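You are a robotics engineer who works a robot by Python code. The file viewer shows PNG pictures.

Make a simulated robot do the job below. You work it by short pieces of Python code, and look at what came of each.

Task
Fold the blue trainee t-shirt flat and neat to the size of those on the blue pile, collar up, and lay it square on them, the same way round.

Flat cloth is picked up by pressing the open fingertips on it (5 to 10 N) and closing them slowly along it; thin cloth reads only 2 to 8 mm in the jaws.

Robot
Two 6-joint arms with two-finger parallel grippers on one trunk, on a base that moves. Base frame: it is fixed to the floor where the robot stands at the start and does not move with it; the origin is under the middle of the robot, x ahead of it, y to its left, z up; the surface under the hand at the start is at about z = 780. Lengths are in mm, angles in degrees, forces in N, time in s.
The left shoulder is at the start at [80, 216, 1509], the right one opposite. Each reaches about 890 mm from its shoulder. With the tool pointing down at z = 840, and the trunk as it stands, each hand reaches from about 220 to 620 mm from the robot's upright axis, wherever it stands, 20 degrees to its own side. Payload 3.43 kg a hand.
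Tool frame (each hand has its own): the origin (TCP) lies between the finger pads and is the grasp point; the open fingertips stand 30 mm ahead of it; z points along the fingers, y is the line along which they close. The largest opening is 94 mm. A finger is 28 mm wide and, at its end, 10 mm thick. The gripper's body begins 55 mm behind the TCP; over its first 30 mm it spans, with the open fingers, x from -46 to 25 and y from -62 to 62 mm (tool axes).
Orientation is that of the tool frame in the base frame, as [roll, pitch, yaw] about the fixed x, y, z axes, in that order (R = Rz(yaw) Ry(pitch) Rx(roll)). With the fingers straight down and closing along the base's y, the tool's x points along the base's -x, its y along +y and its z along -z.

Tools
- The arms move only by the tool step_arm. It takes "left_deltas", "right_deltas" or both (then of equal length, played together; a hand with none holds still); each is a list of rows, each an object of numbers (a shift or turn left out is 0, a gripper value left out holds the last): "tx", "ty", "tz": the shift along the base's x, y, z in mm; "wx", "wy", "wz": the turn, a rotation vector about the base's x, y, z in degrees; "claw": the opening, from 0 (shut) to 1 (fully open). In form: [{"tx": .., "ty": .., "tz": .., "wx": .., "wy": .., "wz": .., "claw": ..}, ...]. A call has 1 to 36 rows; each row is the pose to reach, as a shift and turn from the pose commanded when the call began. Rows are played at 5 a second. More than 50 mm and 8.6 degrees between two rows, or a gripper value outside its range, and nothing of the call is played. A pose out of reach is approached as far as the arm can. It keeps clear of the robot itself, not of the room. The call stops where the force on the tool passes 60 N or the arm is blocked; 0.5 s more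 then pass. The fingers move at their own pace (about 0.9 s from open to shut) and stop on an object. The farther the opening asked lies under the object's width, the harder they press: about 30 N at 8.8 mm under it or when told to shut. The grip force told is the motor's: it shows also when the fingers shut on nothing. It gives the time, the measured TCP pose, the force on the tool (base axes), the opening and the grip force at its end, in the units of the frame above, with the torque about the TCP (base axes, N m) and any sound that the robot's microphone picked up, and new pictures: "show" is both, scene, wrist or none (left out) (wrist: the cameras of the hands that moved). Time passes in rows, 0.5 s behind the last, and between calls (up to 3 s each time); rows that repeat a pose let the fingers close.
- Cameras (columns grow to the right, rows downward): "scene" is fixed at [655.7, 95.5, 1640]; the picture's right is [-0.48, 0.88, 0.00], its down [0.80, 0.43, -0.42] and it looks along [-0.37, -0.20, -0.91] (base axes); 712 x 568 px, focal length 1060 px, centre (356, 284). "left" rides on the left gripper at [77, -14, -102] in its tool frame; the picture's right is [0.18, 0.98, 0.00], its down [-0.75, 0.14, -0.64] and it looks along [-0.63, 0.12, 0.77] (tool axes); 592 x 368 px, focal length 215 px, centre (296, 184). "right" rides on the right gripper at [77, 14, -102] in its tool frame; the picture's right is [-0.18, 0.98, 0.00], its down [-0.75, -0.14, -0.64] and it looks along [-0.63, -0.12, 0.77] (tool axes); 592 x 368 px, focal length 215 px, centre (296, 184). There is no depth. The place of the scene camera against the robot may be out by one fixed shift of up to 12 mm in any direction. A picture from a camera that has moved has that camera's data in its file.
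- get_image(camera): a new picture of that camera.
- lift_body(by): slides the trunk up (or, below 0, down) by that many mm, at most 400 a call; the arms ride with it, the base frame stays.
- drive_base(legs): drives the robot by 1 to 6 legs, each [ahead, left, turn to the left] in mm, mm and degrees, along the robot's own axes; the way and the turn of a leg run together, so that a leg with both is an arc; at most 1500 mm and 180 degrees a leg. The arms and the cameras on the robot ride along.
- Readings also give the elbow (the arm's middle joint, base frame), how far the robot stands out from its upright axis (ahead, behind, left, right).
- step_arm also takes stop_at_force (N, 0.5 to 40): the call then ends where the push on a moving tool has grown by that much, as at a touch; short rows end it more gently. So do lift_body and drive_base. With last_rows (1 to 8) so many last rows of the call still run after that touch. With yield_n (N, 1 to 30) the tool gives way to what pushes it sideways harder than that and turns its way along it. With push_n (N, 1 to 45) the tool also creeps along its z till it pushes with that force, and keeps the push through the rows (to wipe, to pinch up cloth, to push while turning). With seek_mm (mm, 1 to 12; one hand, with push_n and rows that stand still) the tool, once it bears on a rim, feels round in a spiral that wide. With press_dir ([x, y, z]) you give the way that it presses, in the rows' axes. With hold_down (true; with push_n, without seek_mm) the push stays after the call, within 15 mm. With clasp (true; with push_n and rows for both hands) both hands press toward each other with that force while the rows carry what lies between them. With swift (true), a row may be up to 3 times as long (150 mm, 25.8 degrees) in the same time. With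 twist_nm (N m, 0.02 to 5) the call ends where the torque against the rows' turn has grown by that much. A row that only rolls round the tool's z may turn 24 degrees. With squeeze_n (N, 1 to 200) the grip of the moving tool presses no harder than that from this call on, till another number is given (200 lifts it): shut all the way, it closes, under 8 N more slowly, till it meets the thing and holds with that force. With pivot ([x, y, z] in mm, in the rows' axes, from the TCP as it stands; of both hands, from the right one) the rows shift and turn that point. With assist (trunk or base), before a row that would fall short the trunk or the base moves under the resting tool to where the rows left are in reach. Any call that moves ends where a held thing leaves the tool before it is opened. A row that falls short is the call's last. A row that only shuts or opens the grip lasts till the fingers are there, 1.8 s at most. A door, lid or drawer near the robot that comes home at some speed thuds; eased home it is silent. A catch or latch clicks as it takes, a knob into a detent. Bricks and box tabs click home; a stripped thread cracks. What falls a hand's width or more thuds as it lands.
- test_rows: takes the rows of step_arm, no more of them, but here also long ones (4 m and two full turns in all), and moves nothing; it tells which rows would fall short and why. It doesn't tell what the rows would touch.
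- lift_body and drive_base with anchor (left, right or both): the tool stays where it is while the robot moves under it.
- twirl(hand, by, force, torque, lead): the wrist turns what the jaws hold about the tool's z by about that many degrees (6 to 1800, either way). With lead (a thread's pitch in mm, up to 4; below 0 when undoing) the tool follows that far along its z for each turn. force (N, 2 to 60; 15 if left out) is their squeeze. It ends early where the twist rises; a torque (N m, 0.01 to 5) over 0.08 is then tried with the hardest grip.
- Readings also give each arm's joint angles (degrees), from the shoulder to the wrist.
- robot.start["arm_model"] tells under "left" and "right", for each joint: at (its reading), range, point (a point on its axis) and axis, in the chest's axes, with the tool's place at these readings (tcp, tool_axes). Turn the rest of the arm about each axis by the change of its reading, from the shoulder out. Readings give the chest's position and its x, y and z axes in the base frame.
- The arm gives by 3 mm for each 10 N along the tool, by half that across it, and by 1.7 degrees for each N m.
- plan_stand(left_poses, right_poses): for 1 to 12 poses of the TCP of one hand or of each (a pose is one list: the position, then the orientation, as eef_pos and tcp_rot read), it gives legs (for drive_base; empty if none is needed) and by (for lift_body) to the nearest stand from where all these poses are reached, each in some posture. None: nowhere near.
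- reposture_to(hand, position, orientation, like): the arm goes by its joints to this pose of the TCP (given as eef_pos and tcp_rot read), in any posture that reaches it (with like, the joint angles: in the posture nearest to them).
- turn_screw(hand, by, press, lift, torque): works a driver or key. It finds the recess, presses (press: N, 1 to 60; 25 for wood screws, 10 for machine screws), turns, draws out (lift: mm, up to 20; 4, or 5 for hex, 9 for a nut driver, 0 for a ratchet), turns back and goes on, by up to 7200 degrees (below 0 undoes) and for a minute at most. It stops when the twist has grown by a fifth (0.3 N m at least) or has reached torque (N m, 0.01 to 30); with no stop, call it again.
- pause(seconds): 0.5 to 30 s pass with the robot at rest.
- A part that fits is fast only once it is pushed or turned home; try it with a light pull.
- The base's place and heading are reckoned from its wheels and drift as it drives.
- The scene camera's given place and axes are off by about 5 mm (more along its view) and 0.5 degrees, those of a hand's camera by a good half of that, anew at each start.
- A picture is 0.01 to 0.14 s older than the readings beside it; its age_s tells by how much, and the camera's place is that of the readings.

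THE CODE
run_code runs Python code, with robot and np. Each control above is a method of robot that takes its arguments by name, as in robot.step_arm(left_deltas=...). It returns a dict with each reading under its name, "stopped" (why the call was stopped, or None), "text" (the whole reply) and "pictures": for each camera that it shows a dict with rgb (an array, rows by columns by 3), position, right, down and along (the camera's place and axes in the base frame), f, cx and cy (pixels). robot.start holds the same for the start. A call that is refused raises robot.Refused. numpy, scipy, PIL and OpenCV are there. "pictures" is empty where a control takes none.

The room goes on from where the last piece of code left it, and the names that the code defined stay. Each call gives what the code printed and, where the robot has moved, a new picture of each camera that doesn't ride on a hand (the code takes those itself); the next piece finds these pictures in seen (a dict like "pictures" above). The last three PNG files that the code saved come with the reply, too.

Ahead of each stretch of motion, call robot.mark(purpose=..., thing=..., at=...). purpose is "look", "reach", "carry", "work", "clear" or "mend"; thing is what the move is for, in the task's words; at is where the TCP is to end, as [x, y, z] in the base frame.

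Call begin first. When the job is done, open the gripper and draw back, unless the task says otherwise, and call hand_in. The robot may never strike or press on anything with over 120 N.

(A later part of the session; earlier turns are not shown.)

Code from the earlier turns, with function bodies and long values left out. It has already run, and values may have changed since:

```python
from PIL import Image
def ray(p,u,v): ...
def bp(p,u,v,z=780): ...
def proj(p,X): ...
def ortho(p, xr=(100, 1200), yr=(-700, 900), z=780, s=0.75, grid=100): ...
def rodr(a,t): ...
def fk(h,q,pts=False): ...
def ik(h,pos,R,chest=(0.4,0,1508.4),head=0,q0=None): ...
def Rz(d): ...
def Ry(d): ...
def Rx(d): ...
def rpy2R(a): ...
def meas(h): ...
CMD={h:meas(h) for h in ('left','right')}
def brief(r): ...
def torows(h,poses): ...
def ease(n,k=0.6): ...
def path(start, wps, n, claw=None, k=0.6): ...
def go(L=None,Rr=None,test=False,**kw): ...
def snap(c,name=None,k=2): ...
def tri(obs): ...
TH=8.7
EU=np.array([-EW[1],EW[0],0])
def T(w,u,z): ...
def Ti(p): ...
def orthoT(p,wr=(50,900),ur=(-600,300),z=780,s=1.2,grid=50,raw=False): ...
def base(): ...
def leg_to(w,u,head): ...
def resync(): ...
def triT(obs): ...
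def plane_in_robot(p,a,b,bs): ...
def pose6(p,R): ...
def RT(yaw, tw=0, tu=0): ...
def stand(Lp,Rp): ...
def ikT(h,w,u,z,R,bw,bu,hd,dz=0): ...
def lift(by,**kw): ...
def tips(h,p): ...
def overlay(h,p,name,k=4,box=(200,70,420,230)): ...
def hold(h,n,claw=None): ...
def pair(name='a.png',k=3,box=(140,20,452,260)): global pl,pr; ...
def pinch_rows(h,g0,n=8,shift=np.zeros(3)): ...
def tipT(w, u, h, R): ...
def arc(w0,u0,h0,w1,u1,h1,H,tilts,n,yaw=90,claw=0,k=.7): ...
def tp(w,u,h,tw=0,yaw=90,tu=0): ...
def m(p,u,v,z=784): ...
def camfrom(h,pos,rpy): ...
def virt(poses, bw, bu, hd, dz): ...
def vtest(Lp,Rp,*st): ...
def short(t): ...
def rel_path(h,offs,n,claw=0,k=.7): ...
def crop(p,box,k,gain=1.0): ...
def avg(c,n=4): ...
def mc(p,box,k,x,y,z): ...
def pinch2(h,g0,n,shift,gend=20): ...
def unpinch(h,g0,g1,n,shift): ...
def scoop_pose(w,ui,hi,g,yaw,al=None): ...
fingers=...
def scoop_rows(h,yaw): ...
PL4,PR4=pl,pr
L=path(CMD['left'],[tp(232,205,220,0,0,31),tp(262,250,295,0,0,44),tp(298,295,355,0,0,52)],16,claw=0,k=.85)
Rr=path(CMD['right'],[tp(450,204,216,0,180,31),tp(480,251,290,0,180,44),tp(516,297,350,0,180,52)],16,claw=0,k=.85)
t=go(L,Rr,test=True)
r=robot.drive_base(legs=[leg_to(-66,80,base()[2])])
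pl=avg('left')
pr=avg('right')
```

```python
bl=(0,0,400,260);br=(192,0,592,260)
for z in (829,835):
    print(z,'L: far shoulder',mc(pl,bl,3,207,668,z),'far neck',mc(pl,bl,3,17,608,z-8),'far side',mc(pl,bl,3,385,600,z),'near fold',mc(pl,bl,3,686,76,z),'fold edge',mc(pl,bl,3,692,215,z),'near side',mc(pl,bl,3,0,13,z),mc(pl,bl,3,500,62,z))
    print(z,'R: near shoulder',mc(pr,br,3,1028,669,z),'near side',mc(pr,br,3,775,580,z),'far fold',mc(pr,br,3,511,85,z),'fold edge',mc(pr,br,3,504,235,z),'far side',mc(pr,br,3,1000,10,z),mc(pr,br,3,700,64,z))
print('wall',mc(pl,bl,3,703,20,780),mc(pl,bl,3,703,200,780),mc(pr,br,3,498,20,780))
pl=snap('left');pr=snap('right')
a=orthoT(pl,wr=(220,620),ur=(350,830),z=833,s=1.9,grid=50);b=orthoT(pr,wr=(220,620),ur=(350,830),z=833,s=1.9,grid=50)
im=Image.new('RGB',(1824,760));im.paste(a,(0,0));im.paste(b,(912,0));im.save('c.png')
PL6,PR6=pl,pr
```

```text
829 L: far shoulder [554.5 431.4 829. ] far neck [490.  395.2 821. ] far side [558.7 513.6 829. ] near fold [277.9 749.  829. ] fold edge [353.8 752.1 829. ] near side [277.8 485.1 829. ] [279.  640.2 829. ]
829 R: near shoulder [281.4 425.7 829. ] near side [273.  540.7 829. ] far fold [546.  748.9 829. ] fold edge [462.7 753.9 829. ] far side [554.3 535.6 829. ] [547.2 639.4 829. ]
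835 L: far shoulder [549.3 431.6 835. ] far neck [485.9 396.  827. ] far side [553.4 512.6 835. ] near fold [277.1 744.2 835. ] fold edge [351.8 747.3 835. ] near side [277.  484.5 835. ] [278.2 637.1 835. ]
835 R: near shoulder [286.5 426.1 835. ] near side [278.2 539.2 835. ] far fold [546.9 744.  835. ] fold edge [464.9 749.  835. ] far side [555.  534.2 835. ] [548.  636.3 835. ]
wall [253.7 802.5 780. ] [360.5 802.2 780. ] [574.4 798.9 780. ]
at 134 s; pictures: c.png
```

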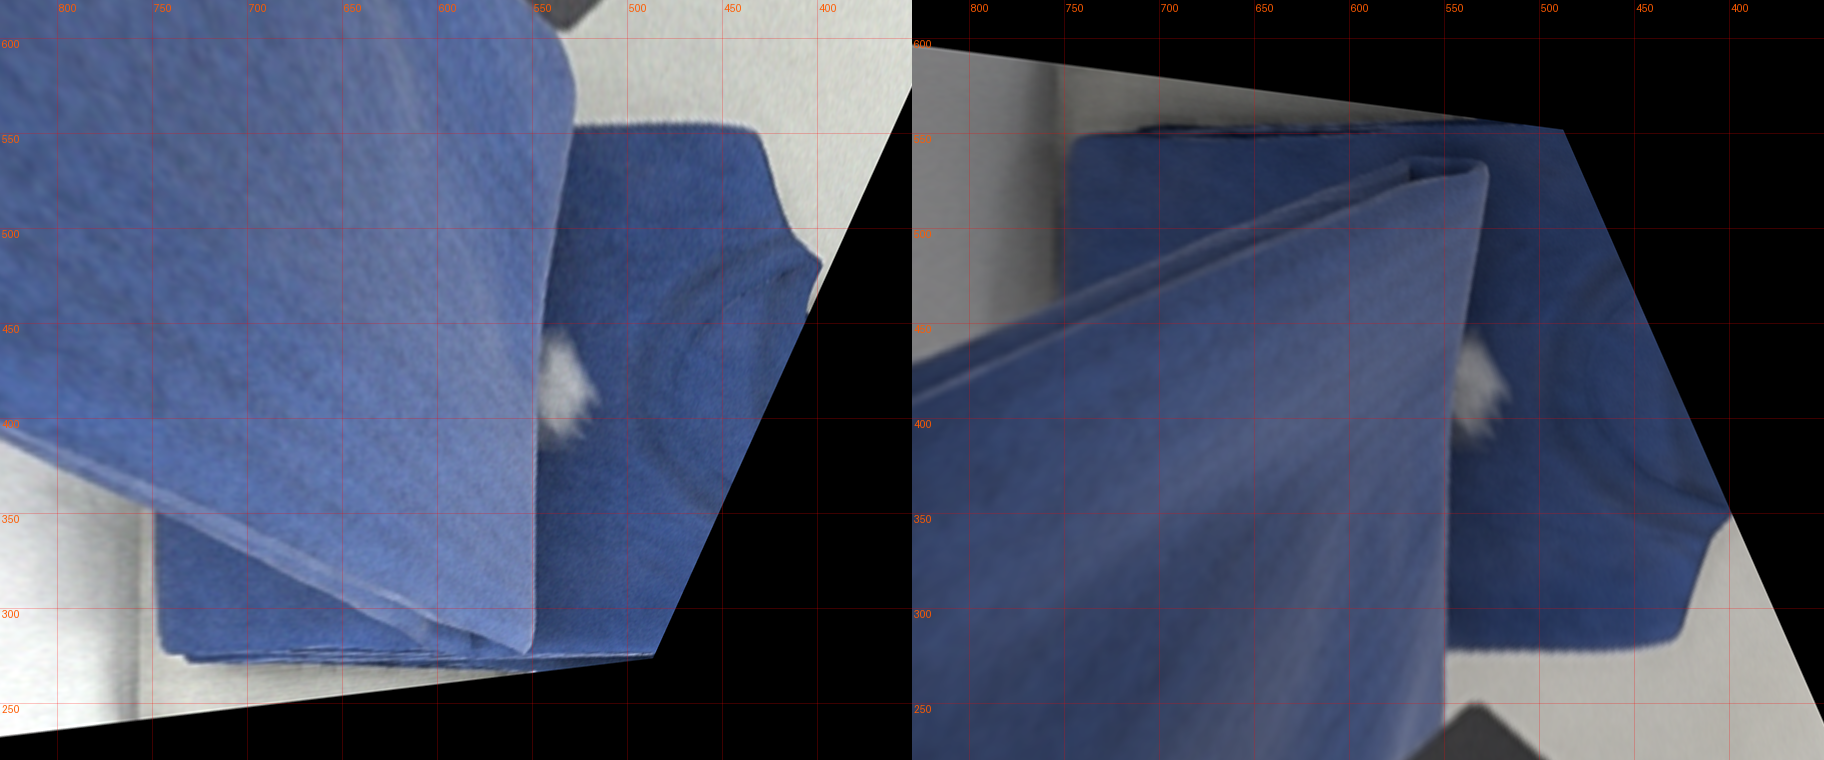

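```python
resync()
L=path(CMD['left'],[tp(306,690,352,0,0.5,52),tp(307.5,750,336,0,0.5,52)],14,claw=0,k=1)
Rr=path(CMD['right'],[tp(524,694,348,0,180.5,52),tp(525.5,756,332,0,180.5,52)],14,claw=0,k=1)
t=go(L,Rr,test=True)
if 'every row' in t['text']:
    robot.mark(purpose='carry',thing='folded blue t-shirt onto the blue pile',at=tp(306.5,489,76,0,0.5,40)[0].tolist())
    r=go(L,Rr)
    pl=snap('left');pr=snap('right')
    crop(pl,(0,0,400,260),3,1.1).save('a.png');crop(pr,(192,0,592,260),3,1.4).save('b.png')
```

```text
every row is in reach
t 137.6 stopped: None | base [-75.1, 69.7, 73.3] chest [-75.7, 68.0, 1368.5]
  left [194.2, 766.0, 1136.4] [128.2, 0.2, -170.9] F [-0.4, 0.9, -1.0] w 9.0 gf 24.7 elb [-19.0, 408.0, 1184.0] q [-33.4, 53.8, 0.0, 57.2, -43.0, -81.0, -35.6]
  right [409.3, 804.1, 1132.3] [-128.2, -0.4, 9.1] F [2.0, -0.8, 2.3] w 9.0 gf 24.6 elb [295.0, 365.0, 1188.0] q [9.8, 54.5, 0.0, 55.0, 29.7, -66.5, -127.0]
  extra {"left joints allow a turn about the tool's z of": [130.0, -200.0], "right joints allow a turn about the tool's z of": [300.0, -40.0], 'stops so far': 1}
at 138 s; pictures: scene, a.png, b.png
```

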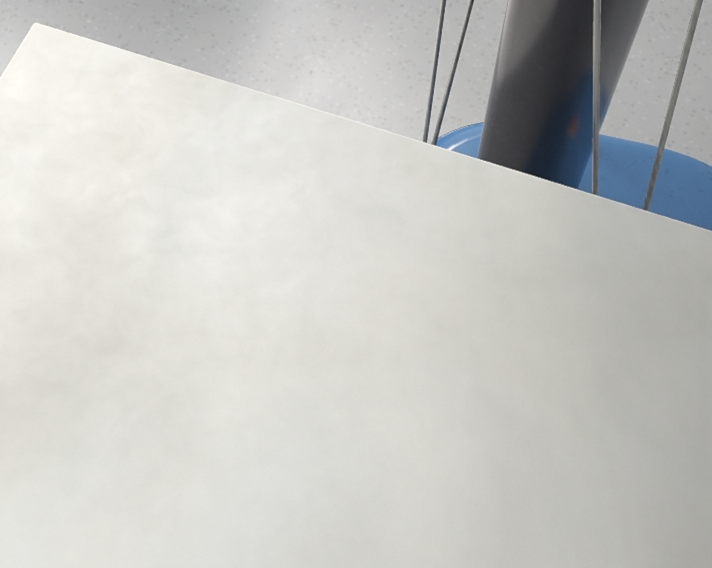

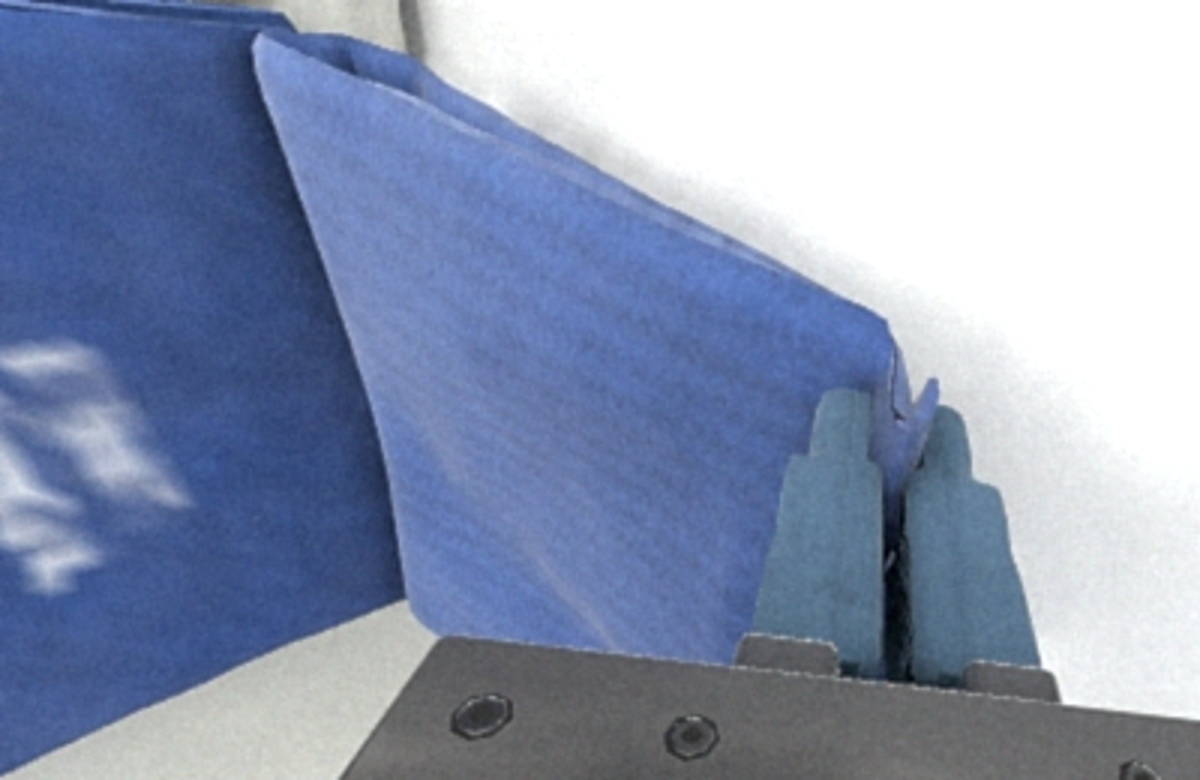

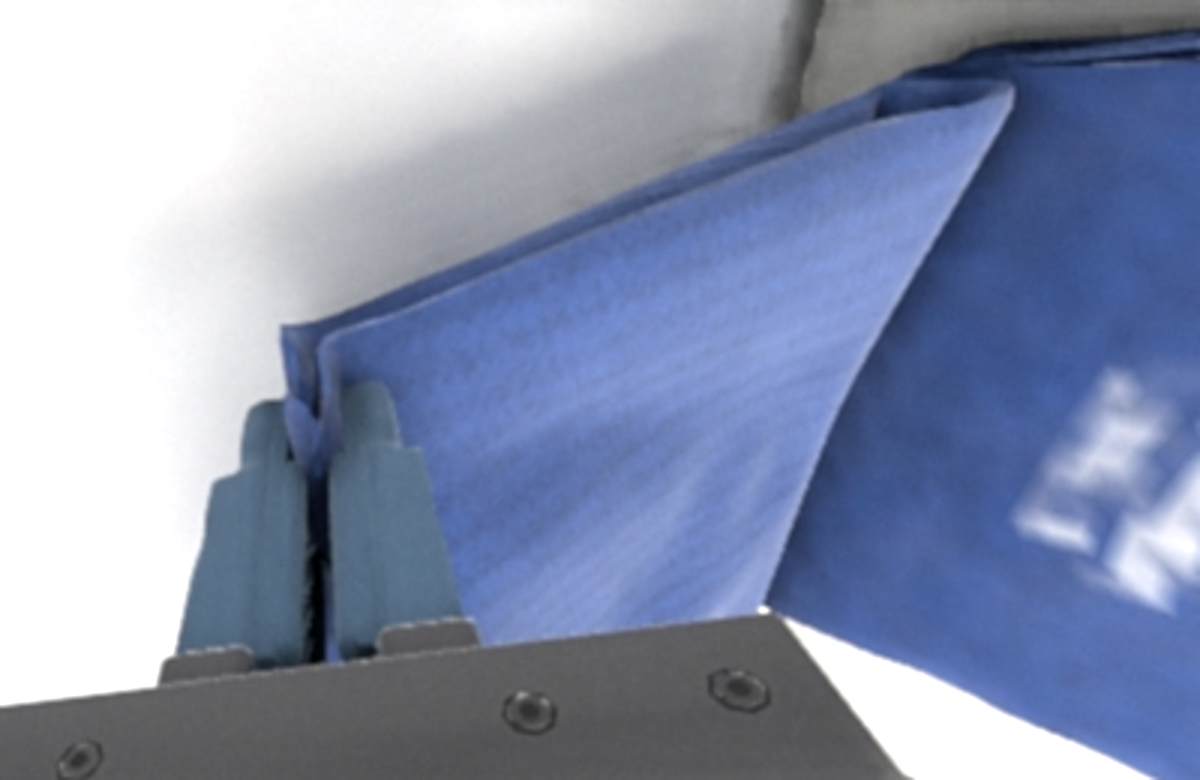

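```python
X,e=tri([(pl,412/3,612/3),(pr,192+1012/3,88/3)]); print('far nose',Ti(X),e)
for z in (850,858): print(z,'near nose',mc(pl,bl,3,260,36,z),'mid',mc(pl,bl,3,360,380,z),'far',mc(pr,br,3,1013,88,z),'mid',mc(pr,br,3,850,385,z))
print('pile near side',mc(pl,bl,3,0,14,834),mc(pl,bl,3,255,29,834),'second',mc(pl,bl,3,285,14,815),'far side',mc(pr,br,3,1200,60,834),mc(pr,br,3,1020,66,834),'cross',mc(pl,bl,3,400,600,831),mc(pl,bl,3,10,778,831),mc(pr,br,3,780,608,831),mc(pr,br,3,1170,778,831))
print(fingers('left'),fingers('right'))
```

```text
far nose [545.1 709.6 850.8] [0.3, 0.3]
850 near nose [277.5 729.1 850. ] mid [403.  723.4 850. ] far [545.  709.8 850. ] mid [435.8 722.4 850. ]
858 near nose [276.4 727.  858. ] mid [399.  721.3 858. ] far [546.4 708.2 858. ] mid [439.8 720.5 858. ]
pile near side [280.9 672.9 834. ] [277.8 732.7 834. ] second [274.6 748.6 815. ] far side [547.  673.4 834. ] [548.3 713.6 834. ] cross [550.9 710.2 831. ] [560. 554. 831.] [280.7 719.3 831. ] [281.1 561.8 831. ]
(array([ 307.8,  748.6, 1114.3]), array([ 307.7,  758.5, 1126.9])) (array([ 526.2,  753.7, 1110.2]), array([ 526.1,  763.6, 1122.8]))
at 138 s; pictures: none, as the robot has not moved
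```

```python
PH=53.5
wl=[(760,278,52),(752,264,52),(729,250,51),(697,224,50),(648,178,48)]
wr=[(773,275,52),(764,262,52),(738,248,51),(704,222,50),(653,177,48)]
L=path(CMD['left'],[tp(307.5,u,H+PH,0,0.5,t) for u,H,t in wl],16,claw=0,k=.6)
Rr=path(CMD['right'],[tp(525.5,u,H+PH,0,180.5,t) for u,H,t in wr],16,claw=0,k=.6)
t=go(L,Rr,test=True)
if 'every row' in t['text']:
    r=go(L,Rr)
    pl=snap('left');pr=snap('right')
    crop(pl,(0,0,400,260),3,1.1).save('a.png');crop(pr,(192,0,592,260),3,1.4).save('b.png')
```

```text
every row is in reach
t 141.8 stopped: None | base [-75.1, 69.7, 73.3] chest [-75.7, 67.9, 1368.5]
  left [209.2, 665.9, 1033.1] [131.9, 0.3, -171.1] F [0.4, 3.5, -1.8] w 9.0 gf 24.7 elb [-35.0, 347.0, 1119.0] q [-41.2, 40.8, 0.0, 65.2, -43.3, -84.2, -27.2]
  right [424.8, 703.4, 1032.5] [-131.9, -0.4, 9.0] F [1.5, 0.1, 3.3] w 9.0 gf 24.3 elb [282.0, 288.0, 1097.0] q [15.3, 36.0, 0.0, 73.8, 30.6, -72.1, -130.7]
  extra {"left joints allow a turn about the tool's z of": [140.0, -200.0], "right joints allow a turn about the tool's z of": [300.0, -40.0], 'stops so far': 1}
at 142 s; pictures: scene, a.png, b.png
```

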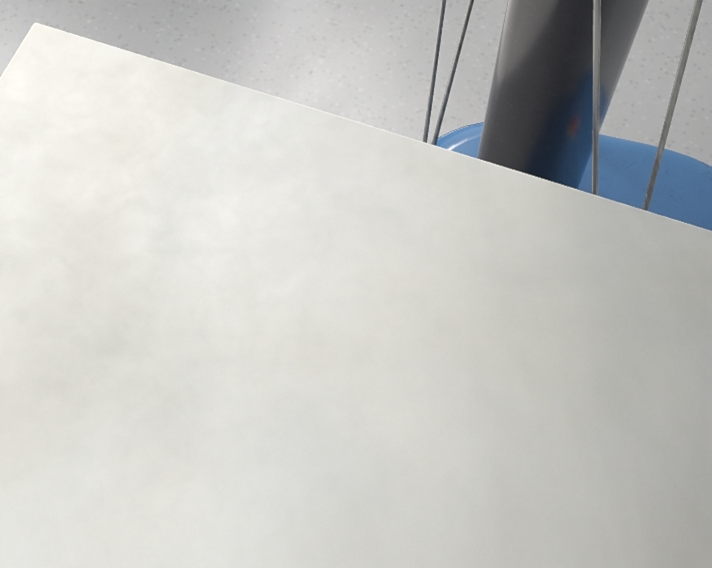

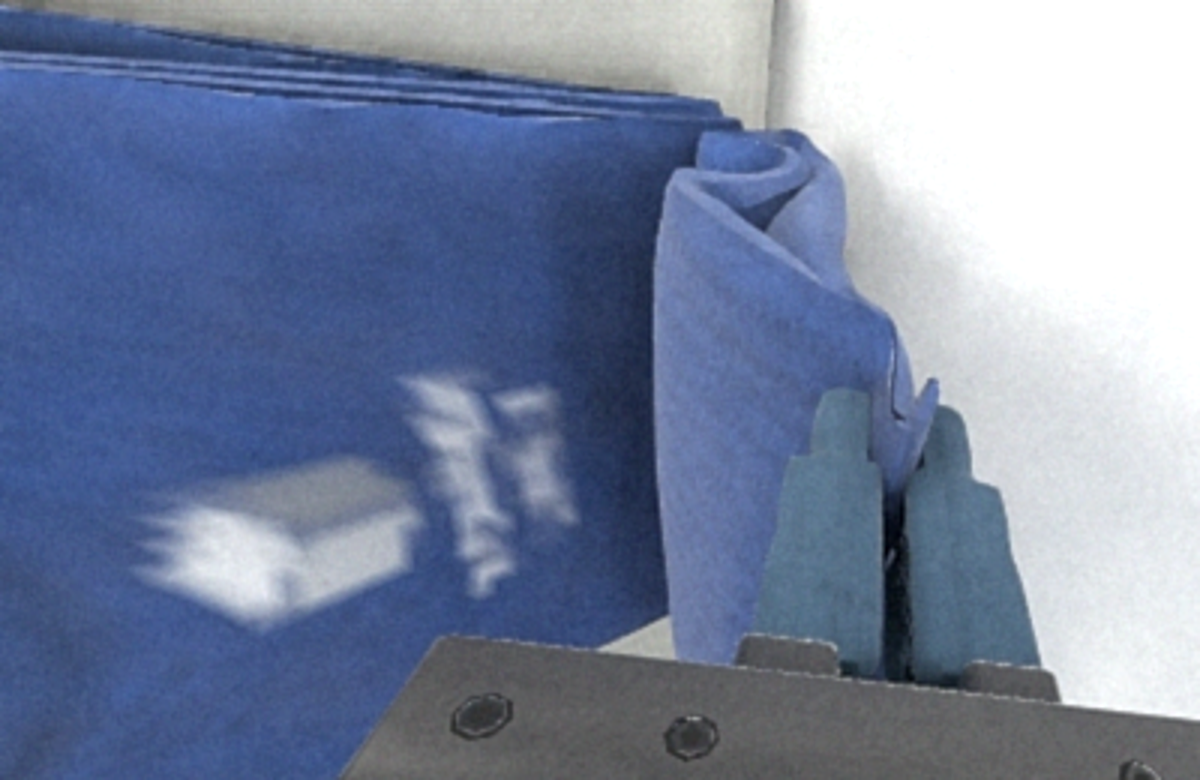

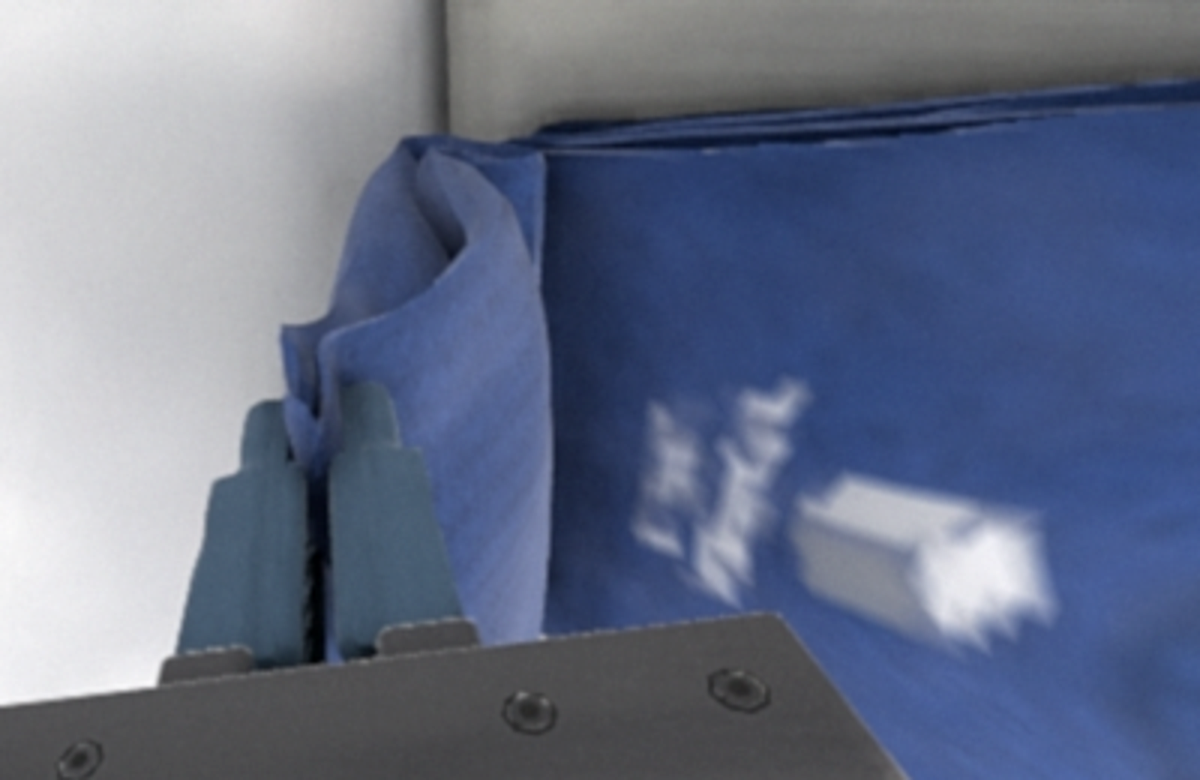

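```python
wl=[(590,128,46),(535,78,44),(486,40,42)]
wr=[(594,127,46),(538,78,44),(488,40,42)]
L=path(CMD['left'],[tp(307,u,H+PH,0,0.5,t) for u,H,t in wl],13,claw=0,k=.7)
Rr=path(CMD['right'],[tp(525,u,H+PH,0,180.5,t) for u,H,t in wr],13,claw=0,k=.7)
t=go(L,Rr,test=True)
if 'every row' in t['text']:
    r=go(L,Rr)
    pl=avg('left');pr=avg('right')
    crop(pl,(100,40,500,260),3,1.1).save('a.png');crop(pr,(100,40,500,260),3,1.4).save('b.png')
```

```text
every row is in reach
t 146.0 stopped: None | base [-75.1, 69.7, 73.3] chest [-75.8, 67.7, 1368.4]
  left [233.1, 506.7, 897.2] [138.0, 0.4, -171.1] F [-0.9, 2.3, -0.5] w 9.0 gf 24.8 elb [-50.0, 273.0, 1078.0] q [-55.5, 31.3, 0.0, 60.3, -41.5, -84.9, -7.5]
  right [449.2, 542.5, 897.5] [-137.7, -0.4, 9.1] F [1.4, -1.0, 3.1] w 9.0 gf 24.8 elb [247.0, 177.0, 1030.0] q [27.6, 15.6, 0.0, 84.6, 33.9, -74.4, -145.2]
  extra {"left joints allow a turn about the tool's z of": [160.0, -180.0], "right joints allow a turn about the tool's z of": [310.0, -20.0], 'stops so far': 1}
at 146 s; pictures: scene, a.png, b.png
```

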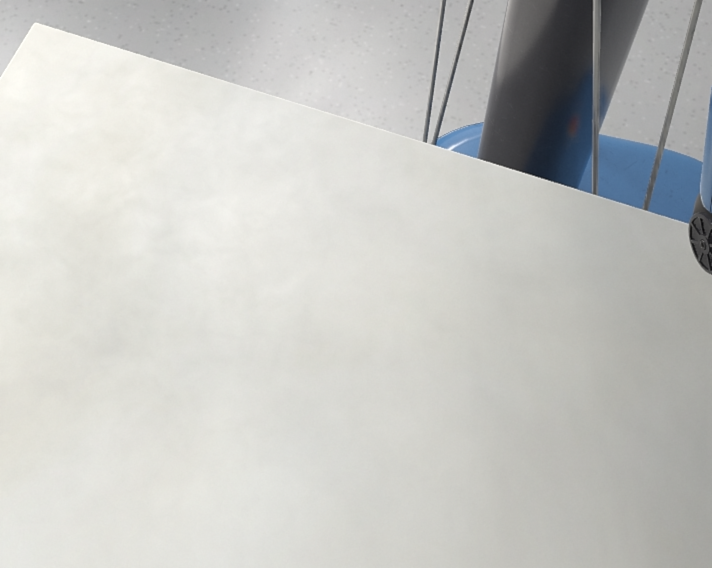

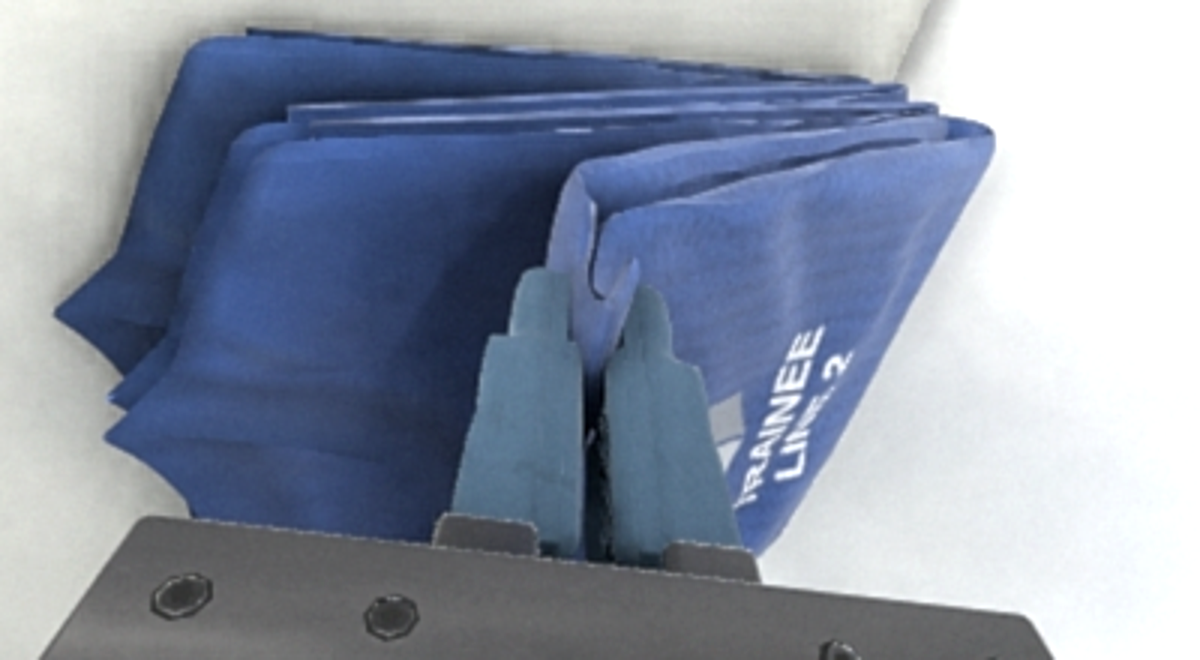

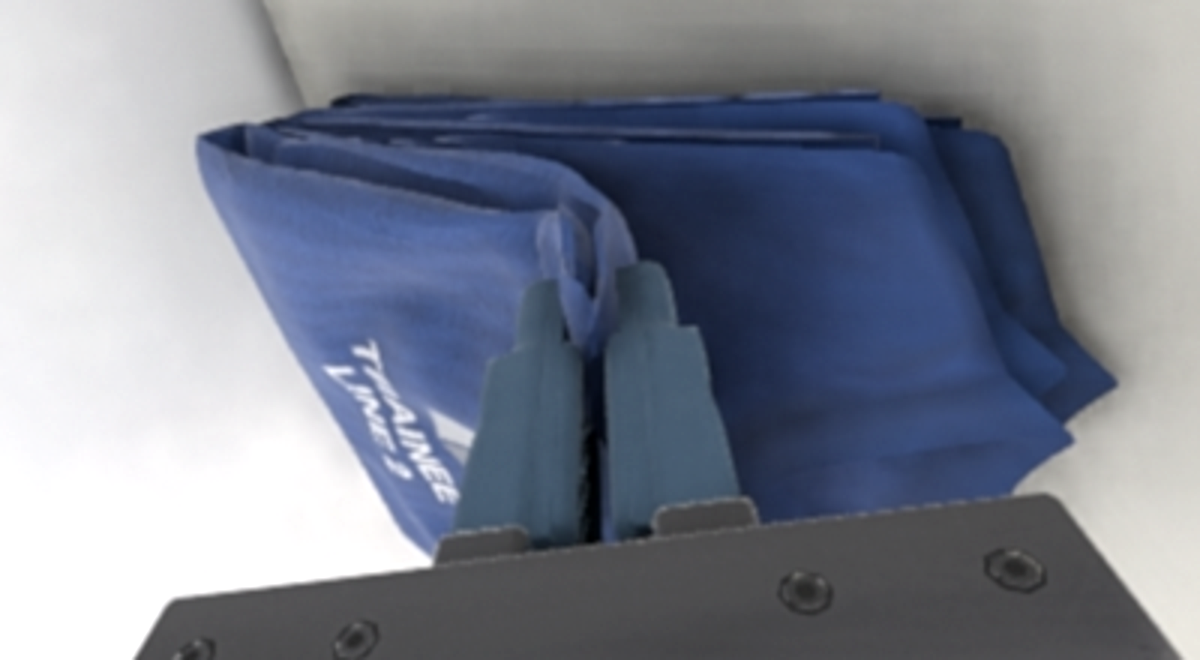

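```python
bx=(100,40,500,260)
for z in (840,850,860,870):
    print(z,'near nose',mc(pl,bx,3,993,135,z),mc(pl,bx,3,950,118,z),'edge far end',mc(pl,bx,3,765,552,z),'| far nose',mc(pr,bx,3,198,140,z),mc(pr,bx,3,243,124,z),'edge near end',mc(pr,bx,3,400,530,z))
print('pile top near fold corner',[mc(pl,bx,3,935,104,z) for z in (825,833)],'2nd',[mc(pl,bx,3,905,87,z) for z in (806,814)])
print('pile neck near',mc(pl,bx,3,104,437,822),'far',mc(pr,bx,3,1073,438,822),'shoulder',mc(pl,bx,3,265,148,829),mc(pr,bx,3,912,157,829))
print(fingers('left'),fingers('right'))
crop(pl,(330,50,450,150),9,1.2).save('a.png');crop(pr,(150,55,270,155),9,1.7).save('b.png')
```

```text
840 near nose [290.9 822.  840. ] [279.7 745.1 840. ] edge far end [674.9 843.2 840. ] | far nose [538.5 815.  840. ] [550.1 738.8 840. ] edge near end [197.9 834.  840. ]
850 near nose [285.9 786.4 850. ] [275.7 715.7 850. ] edge far end [638.6 805.9 850. ] | far nose [543.8 780.6 850. ] [554.4 710.5 850. ] edge near end [230.6 798.1 850. ]
860 near nose [281.  750.8 860. ] [271.6 686.4 860. ] edge far end [602.3 768.5 860. ] | far nose [549.  746.2 860. ] [558.7 682.3 860. ] edge near end [263.3 762.2 860. ]
870 near nose [276.  715.2 870. ] [267.6 657.1 870. ] edge far end [566.  731.2 870. ] | far nose [554.2 711.8 870. ] [563.  654.1 870. ] edge near end [296.  726.3 870. ]
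pile top near fold corner [array([278.3, 759.6, 825. ]), array([275.5, 737.8, 833. ])] 2nd [array([276. , 761.5, 806. ]), array([273.7, 742.3, 814. ])]
pile neck near [342.8 392.9 822. ] far [492.3 395.7 822. ] shoulder [279.8 432.8 829. ] [553.1 436.2 829. ]
(array([307.2, 482.3, 871.9]), array([307.1, 494.2, 882.6])) (array([526.1, 485.2, 872.3]), array([526. , 497. , 883.1]))
at 146 s; pictures: a.png, b.png
```

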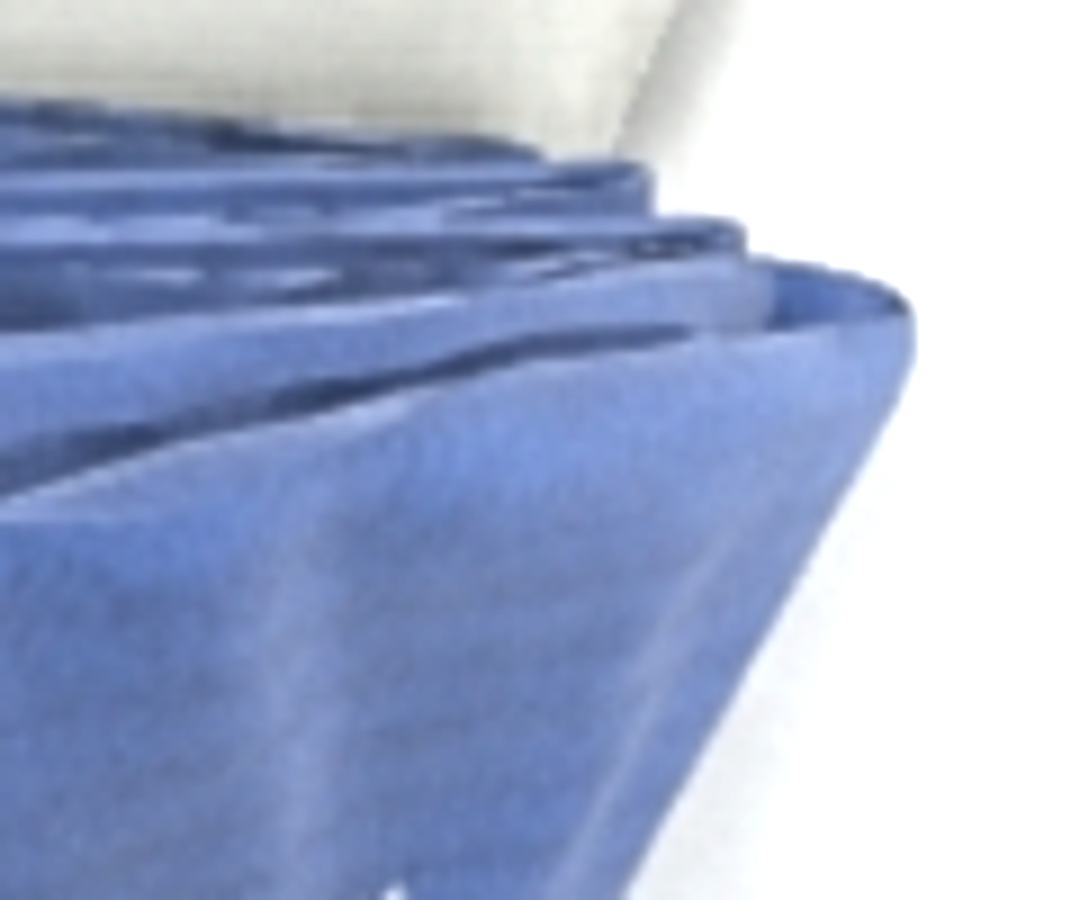

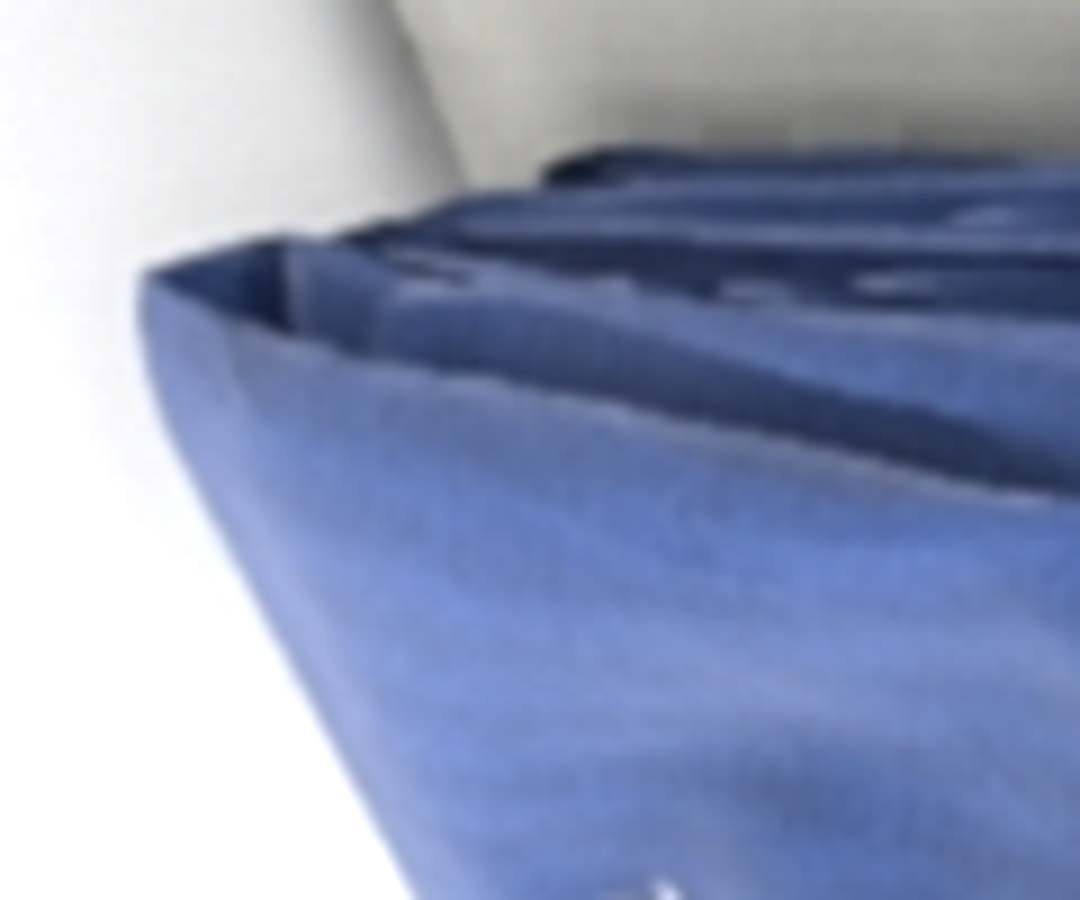

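```python
def jaw_pose(w,u,z,g,yaw,t):
    # lower (-u) finger's inner tip at (w,u,z)
    R=RT(yaw,0,t); a=R[:,2]; c=R[:,1]*np.sign(R[:,1]@EU)
    return (T(w,u,z)-30*a+g/2*c,R,g/94)
def lower(h,w,u,yaw):
    rows=path(CMD[h],[jaw_pose(w,u,853,9,yaw,42)[:2]],4,claw=0)
    rows+=[jaw_pose(w,u,853,g,yaw,42) for g in (20,31,42,50)]
    return rows+[rows[-1]]
L=lower('left',307,477,0.5);Rr=lower('right',525.5,480,180.5)
t=go(L,Rr,test=True)
if 'every row' in t['text']:
    robot.mark(purpose='carry',thing='folded blue t-shirt onto the blue pile',at=L[-1][0].tolist())
    r=go(L,Rr)
    pl=avg('left');pr=avg('right')
    crop(pl,(130,40,470,240),4,1.2).save('a.png');crop(pr,(130,40,470,240),4,1.6).save('b.png')
```

```text
every row is in reach
t 148.9 stopped: None | base [-75.1, 69.7, 73.3] chest [-75.8, 67.5, 1368.4]
  left [231.1, 517.1, 891.2] [137.9, 0.4, -171.2] F [-1.7, 1.5, -2.3] w 49.7 gf 0.2 elb [-49.0, 278.0, 1080.0] q [-54.4, 31.8, 0.0, 58.4, -41.6, -83.1, -7.4]
  right [447.1, 553.4, 891.5] [-137.9, -0.5, 9.1] F [2.2, -0.5, 1.8] w 50.6 gf 0.3 elb [249.0, 184.0, 1032.0] q [26.4, 16.7, 0.0, 82.0, 33.4, -72.7, -145.0]
  extra {"left joints allow a turn about the tool's z of": [160.0, -180.0], "right joints allow a turn about the tool's z of": [310.0, -20.0], 'stops so far': 1}
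at 149 s; pictures: scene, a.png, b.png
```

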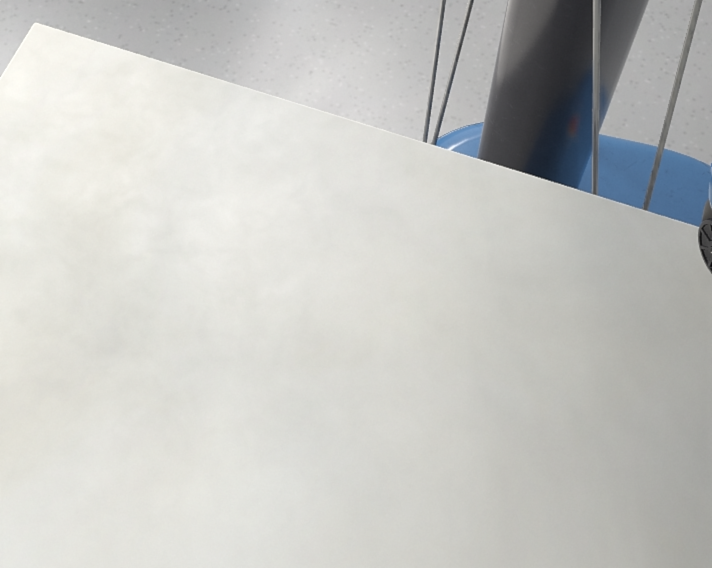

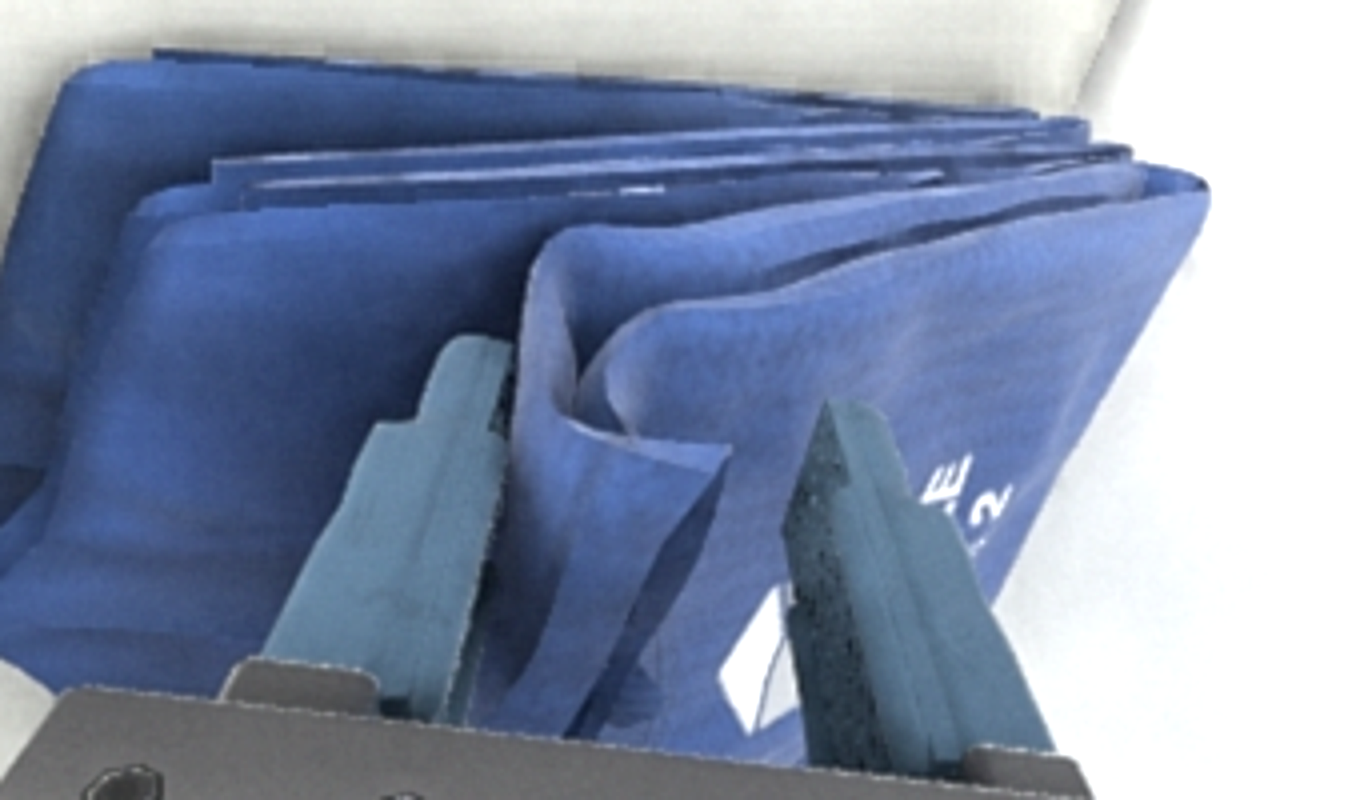

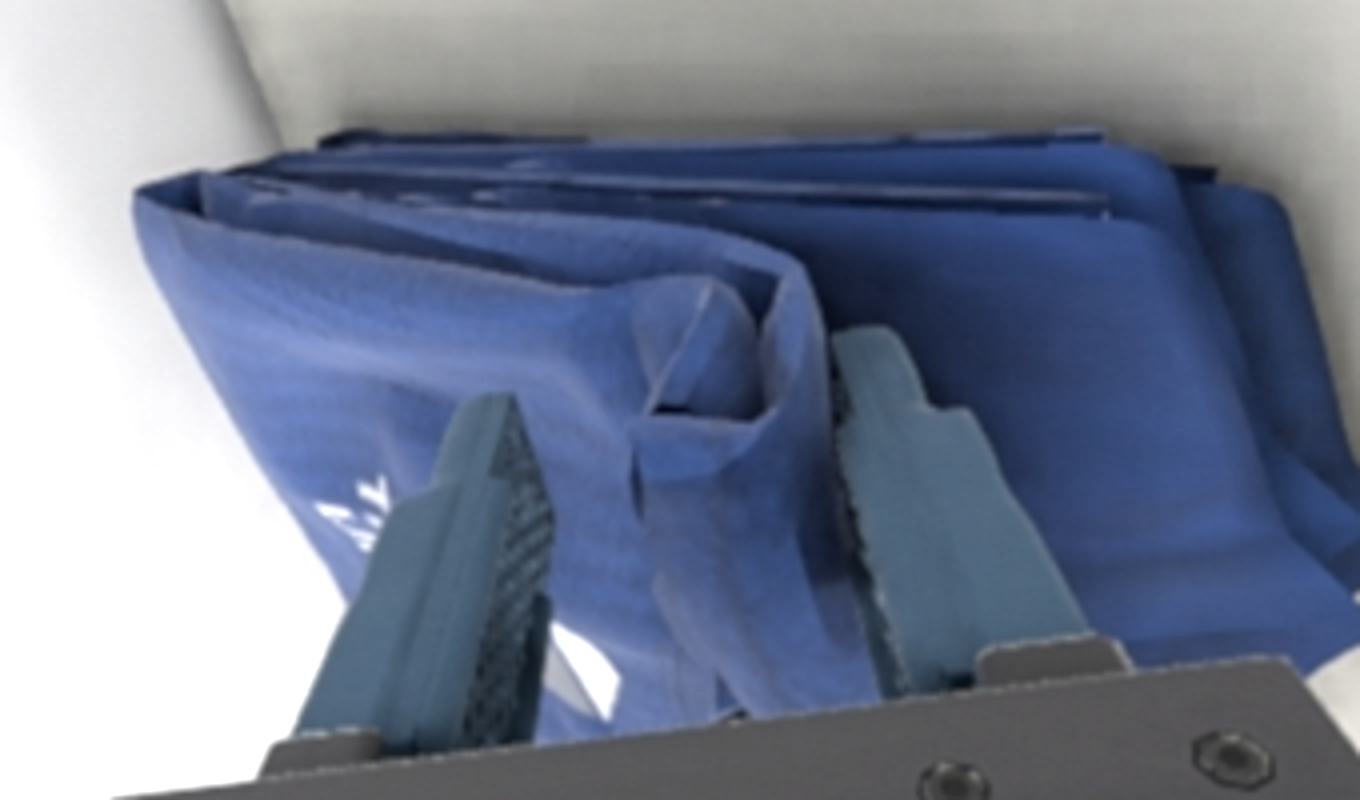

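```python
c1=camfrom('left',[209.2,665.9,1033.1],[131.9,0.3,-171.1]); c2=camfrom('right',[424.8,703.4,1032.5],[-131.9,-0.4,9.0])
for a,b in [((305,550),(920,555)),((427,520),(793,510)),((397,380),(742,603)),((483,597),(795,380)),((553,386),(680,556)),((575,523),(653,402))]:
    X,e=tri([(c1,a[0]/3,a[1]/3),(c2,192+b[0]/3,b[1]/3)]); print(Ti(X),e)
bx=(130,40,470,240)
for z in (850,855): print(z,'shirt logo L',mc(pl,bx,4,718,675,z),mc(pl,bx,4,757,735,z),'R',mc(pr,bx,4,612,720,z),mc(pr,bx,4,620,680,z))
for w_ in (277,):
    for name,(x,y) in dict(corner=(730,447),bend=(560,235)).items():
        print(name,[mc(pl,bx,4,x,y,z) for z in (845,860,875,890)])
```

```text
[419.4 552.3 834.1] [1.6, 1.6]
[422.3 591.9 834.5] [0.9, 0.9]
[363.3 598.1 830.8] [0.3, 0.3]
[474.5 604.4 833.6] [0.2, 0.2]
[374.9 638.8 834.1] [11.4, 11.4]
[452.5 652.5 832.1] [0.2, 0.2]
850 shirt logo L [429.2 568.3 850. ] [489.8 611.1 850. ] R [377.8 577.1 850. ] [405.8 564.8 850. ]
855 shirt logo L [419.9 560.3 855. ] [477.6 601.  855. ] R [388.2 569.  855. ] [414.9 557.2 855. ]
corner [array([337.9, 547.5, 845. ]), array([323.4, 527.2, 860. ]), array([308.9, 506.8, 875. ]), array([294.3, 486.5, 890. ])]
bend [array([280. , 486.6, 845. ]), array([273.3, 474.5, 860. ]), array([266.5, 462.3, 875. ]), array([259.8, 450.2, 890. ])]
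at 149 s; pictures: none, as the robot has not moved
```

```python
def stroke(h,w,du,yaw):
    rows=[]
    for s in ease(7,.5):
        rows.append(jaw_pose(w,477+du-6*s,853-5.5*s,50+12*s,yaw,42*(1-s)))
    st=rows[-1][:2]
    rows+=path(st,[jaw_pose(w,410+du,846.5,62,yaw,0)[:2],jaw_pose(w,345+du,844,62,yaw,0)[:2],jaw_pose(w,315+du,846,62,yaw,0)[:2],jaw_pose(w,305+du,890,62,yaw,8)[:2]],16,claw=62/94,k=.5)
    return rows
L=stroke('left',307,0,0.5);Rr=stroke('right',525.5,3,180.5)
t=go(L,Rr,test=True)
if 'every row' in t['text']:
    robot.mark(purpose='work',thing='folded blue t-shirt: stroke the collar end flat',at=L[-1][0].tolist())
    r=go(L,Rr)
    pl=avg('left');pr=avg('right')
    crop(pl,(252,40,592,300),4,1.2).save('a.png');crop(pr,(0,40,340,300),4,1.5).save('b.png')
```

```text
left hand would fall short: row 22, 23 (row 22: the arm would meet the robot's body; short by 9.0 mm and 1.0 degrees; no clear posture reaches the last pose from here; it does with the base -71.0 mm ahead and -71.0 to the left; it does with the tool turned by [-15.0, -2.0, 0.0] degrees about the base axes; with assist the robot looks for a place from which the rows are in reach)
at 149 s; pictures: scene
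```

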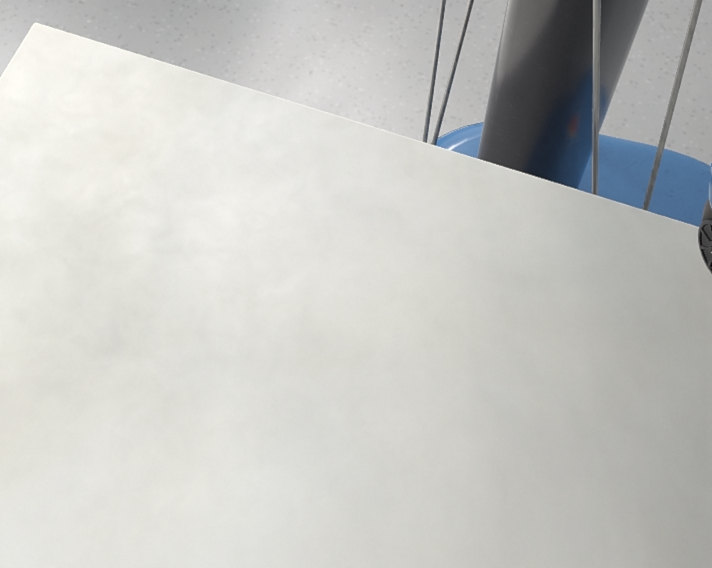

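```python
def stroke(h,w,du,yaw,dw):
    rows=[]
    for s in ease(7,.5):
        rows.append(jaw_pose(w,477+du-6*s,853-5.5*s,50+12*s,yaw,42*(1-s)))
    st=rows[-1][:2]
    rows+=path(st,[jaw_pose(w,410+du,846.5,62,yaw,0)[:2],jaw_pose(w,350+du,844,62,yaw,0)[:2],jaw_pose(w+.15*dw,322+du,846,62,yaw,0)[:2],jaw_pose(w+dw,315+du,895,62,yaw,0)[:2]],17,claw=62/94,k=.5)
    return rows
L=stroke('left',307,0,0.5,-35);Rr=stroke('right',525.5,3,180.5,25)
t=go(L,Rr,test=True)
if 'every row' in t['text']:
    robot.mark(purpose='work',thing='folded blue t-shirt: stroke the collar end flat',at=L[-1][0].tolist())
    r=go(L,Rr)
    pl=avg('left');pr=avg('right')
    crop(pl,(252,40,592,300),4,1.2).save('a.png');crop(pr,(0,40,340,300),4,1.5).save('b.png')
```

```text
every row is in reach
t 154.3 stopped: None | base [-75.1, 69.7, 73.3] chest [-75.7, 67.5, 1368.4]
  left [216.9, 383.8, 924.8] [179.9, -0.1, -171.0] F [0.2, -0.1, -2.1] w 61.8 gf 0.1 elb [-76.0, 274.0, 1062.0] q [-52.9, 26.8, 0.0, 82.2, -0.1, -109.1, -11.5]
  right [491.8, 428.6, 925.0] [180.0, 0.0, 9.1] F [0.3, 0.2, 0.9] w 60.5 gf 0.1 elb [276.0, 207.0, 1049.0] q [27.6, 22.9, 0.0, 88.5, 0.0, -111.4, -143.4]
  extra {"left joints allow a turn about the tool's z of": [160.0, -180.0], "right joints allow a turn about the tool's z of": [310.0, -20.0], 'stops so far': 1}
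at 154 s; pictures: scene, a.png, b.png
```

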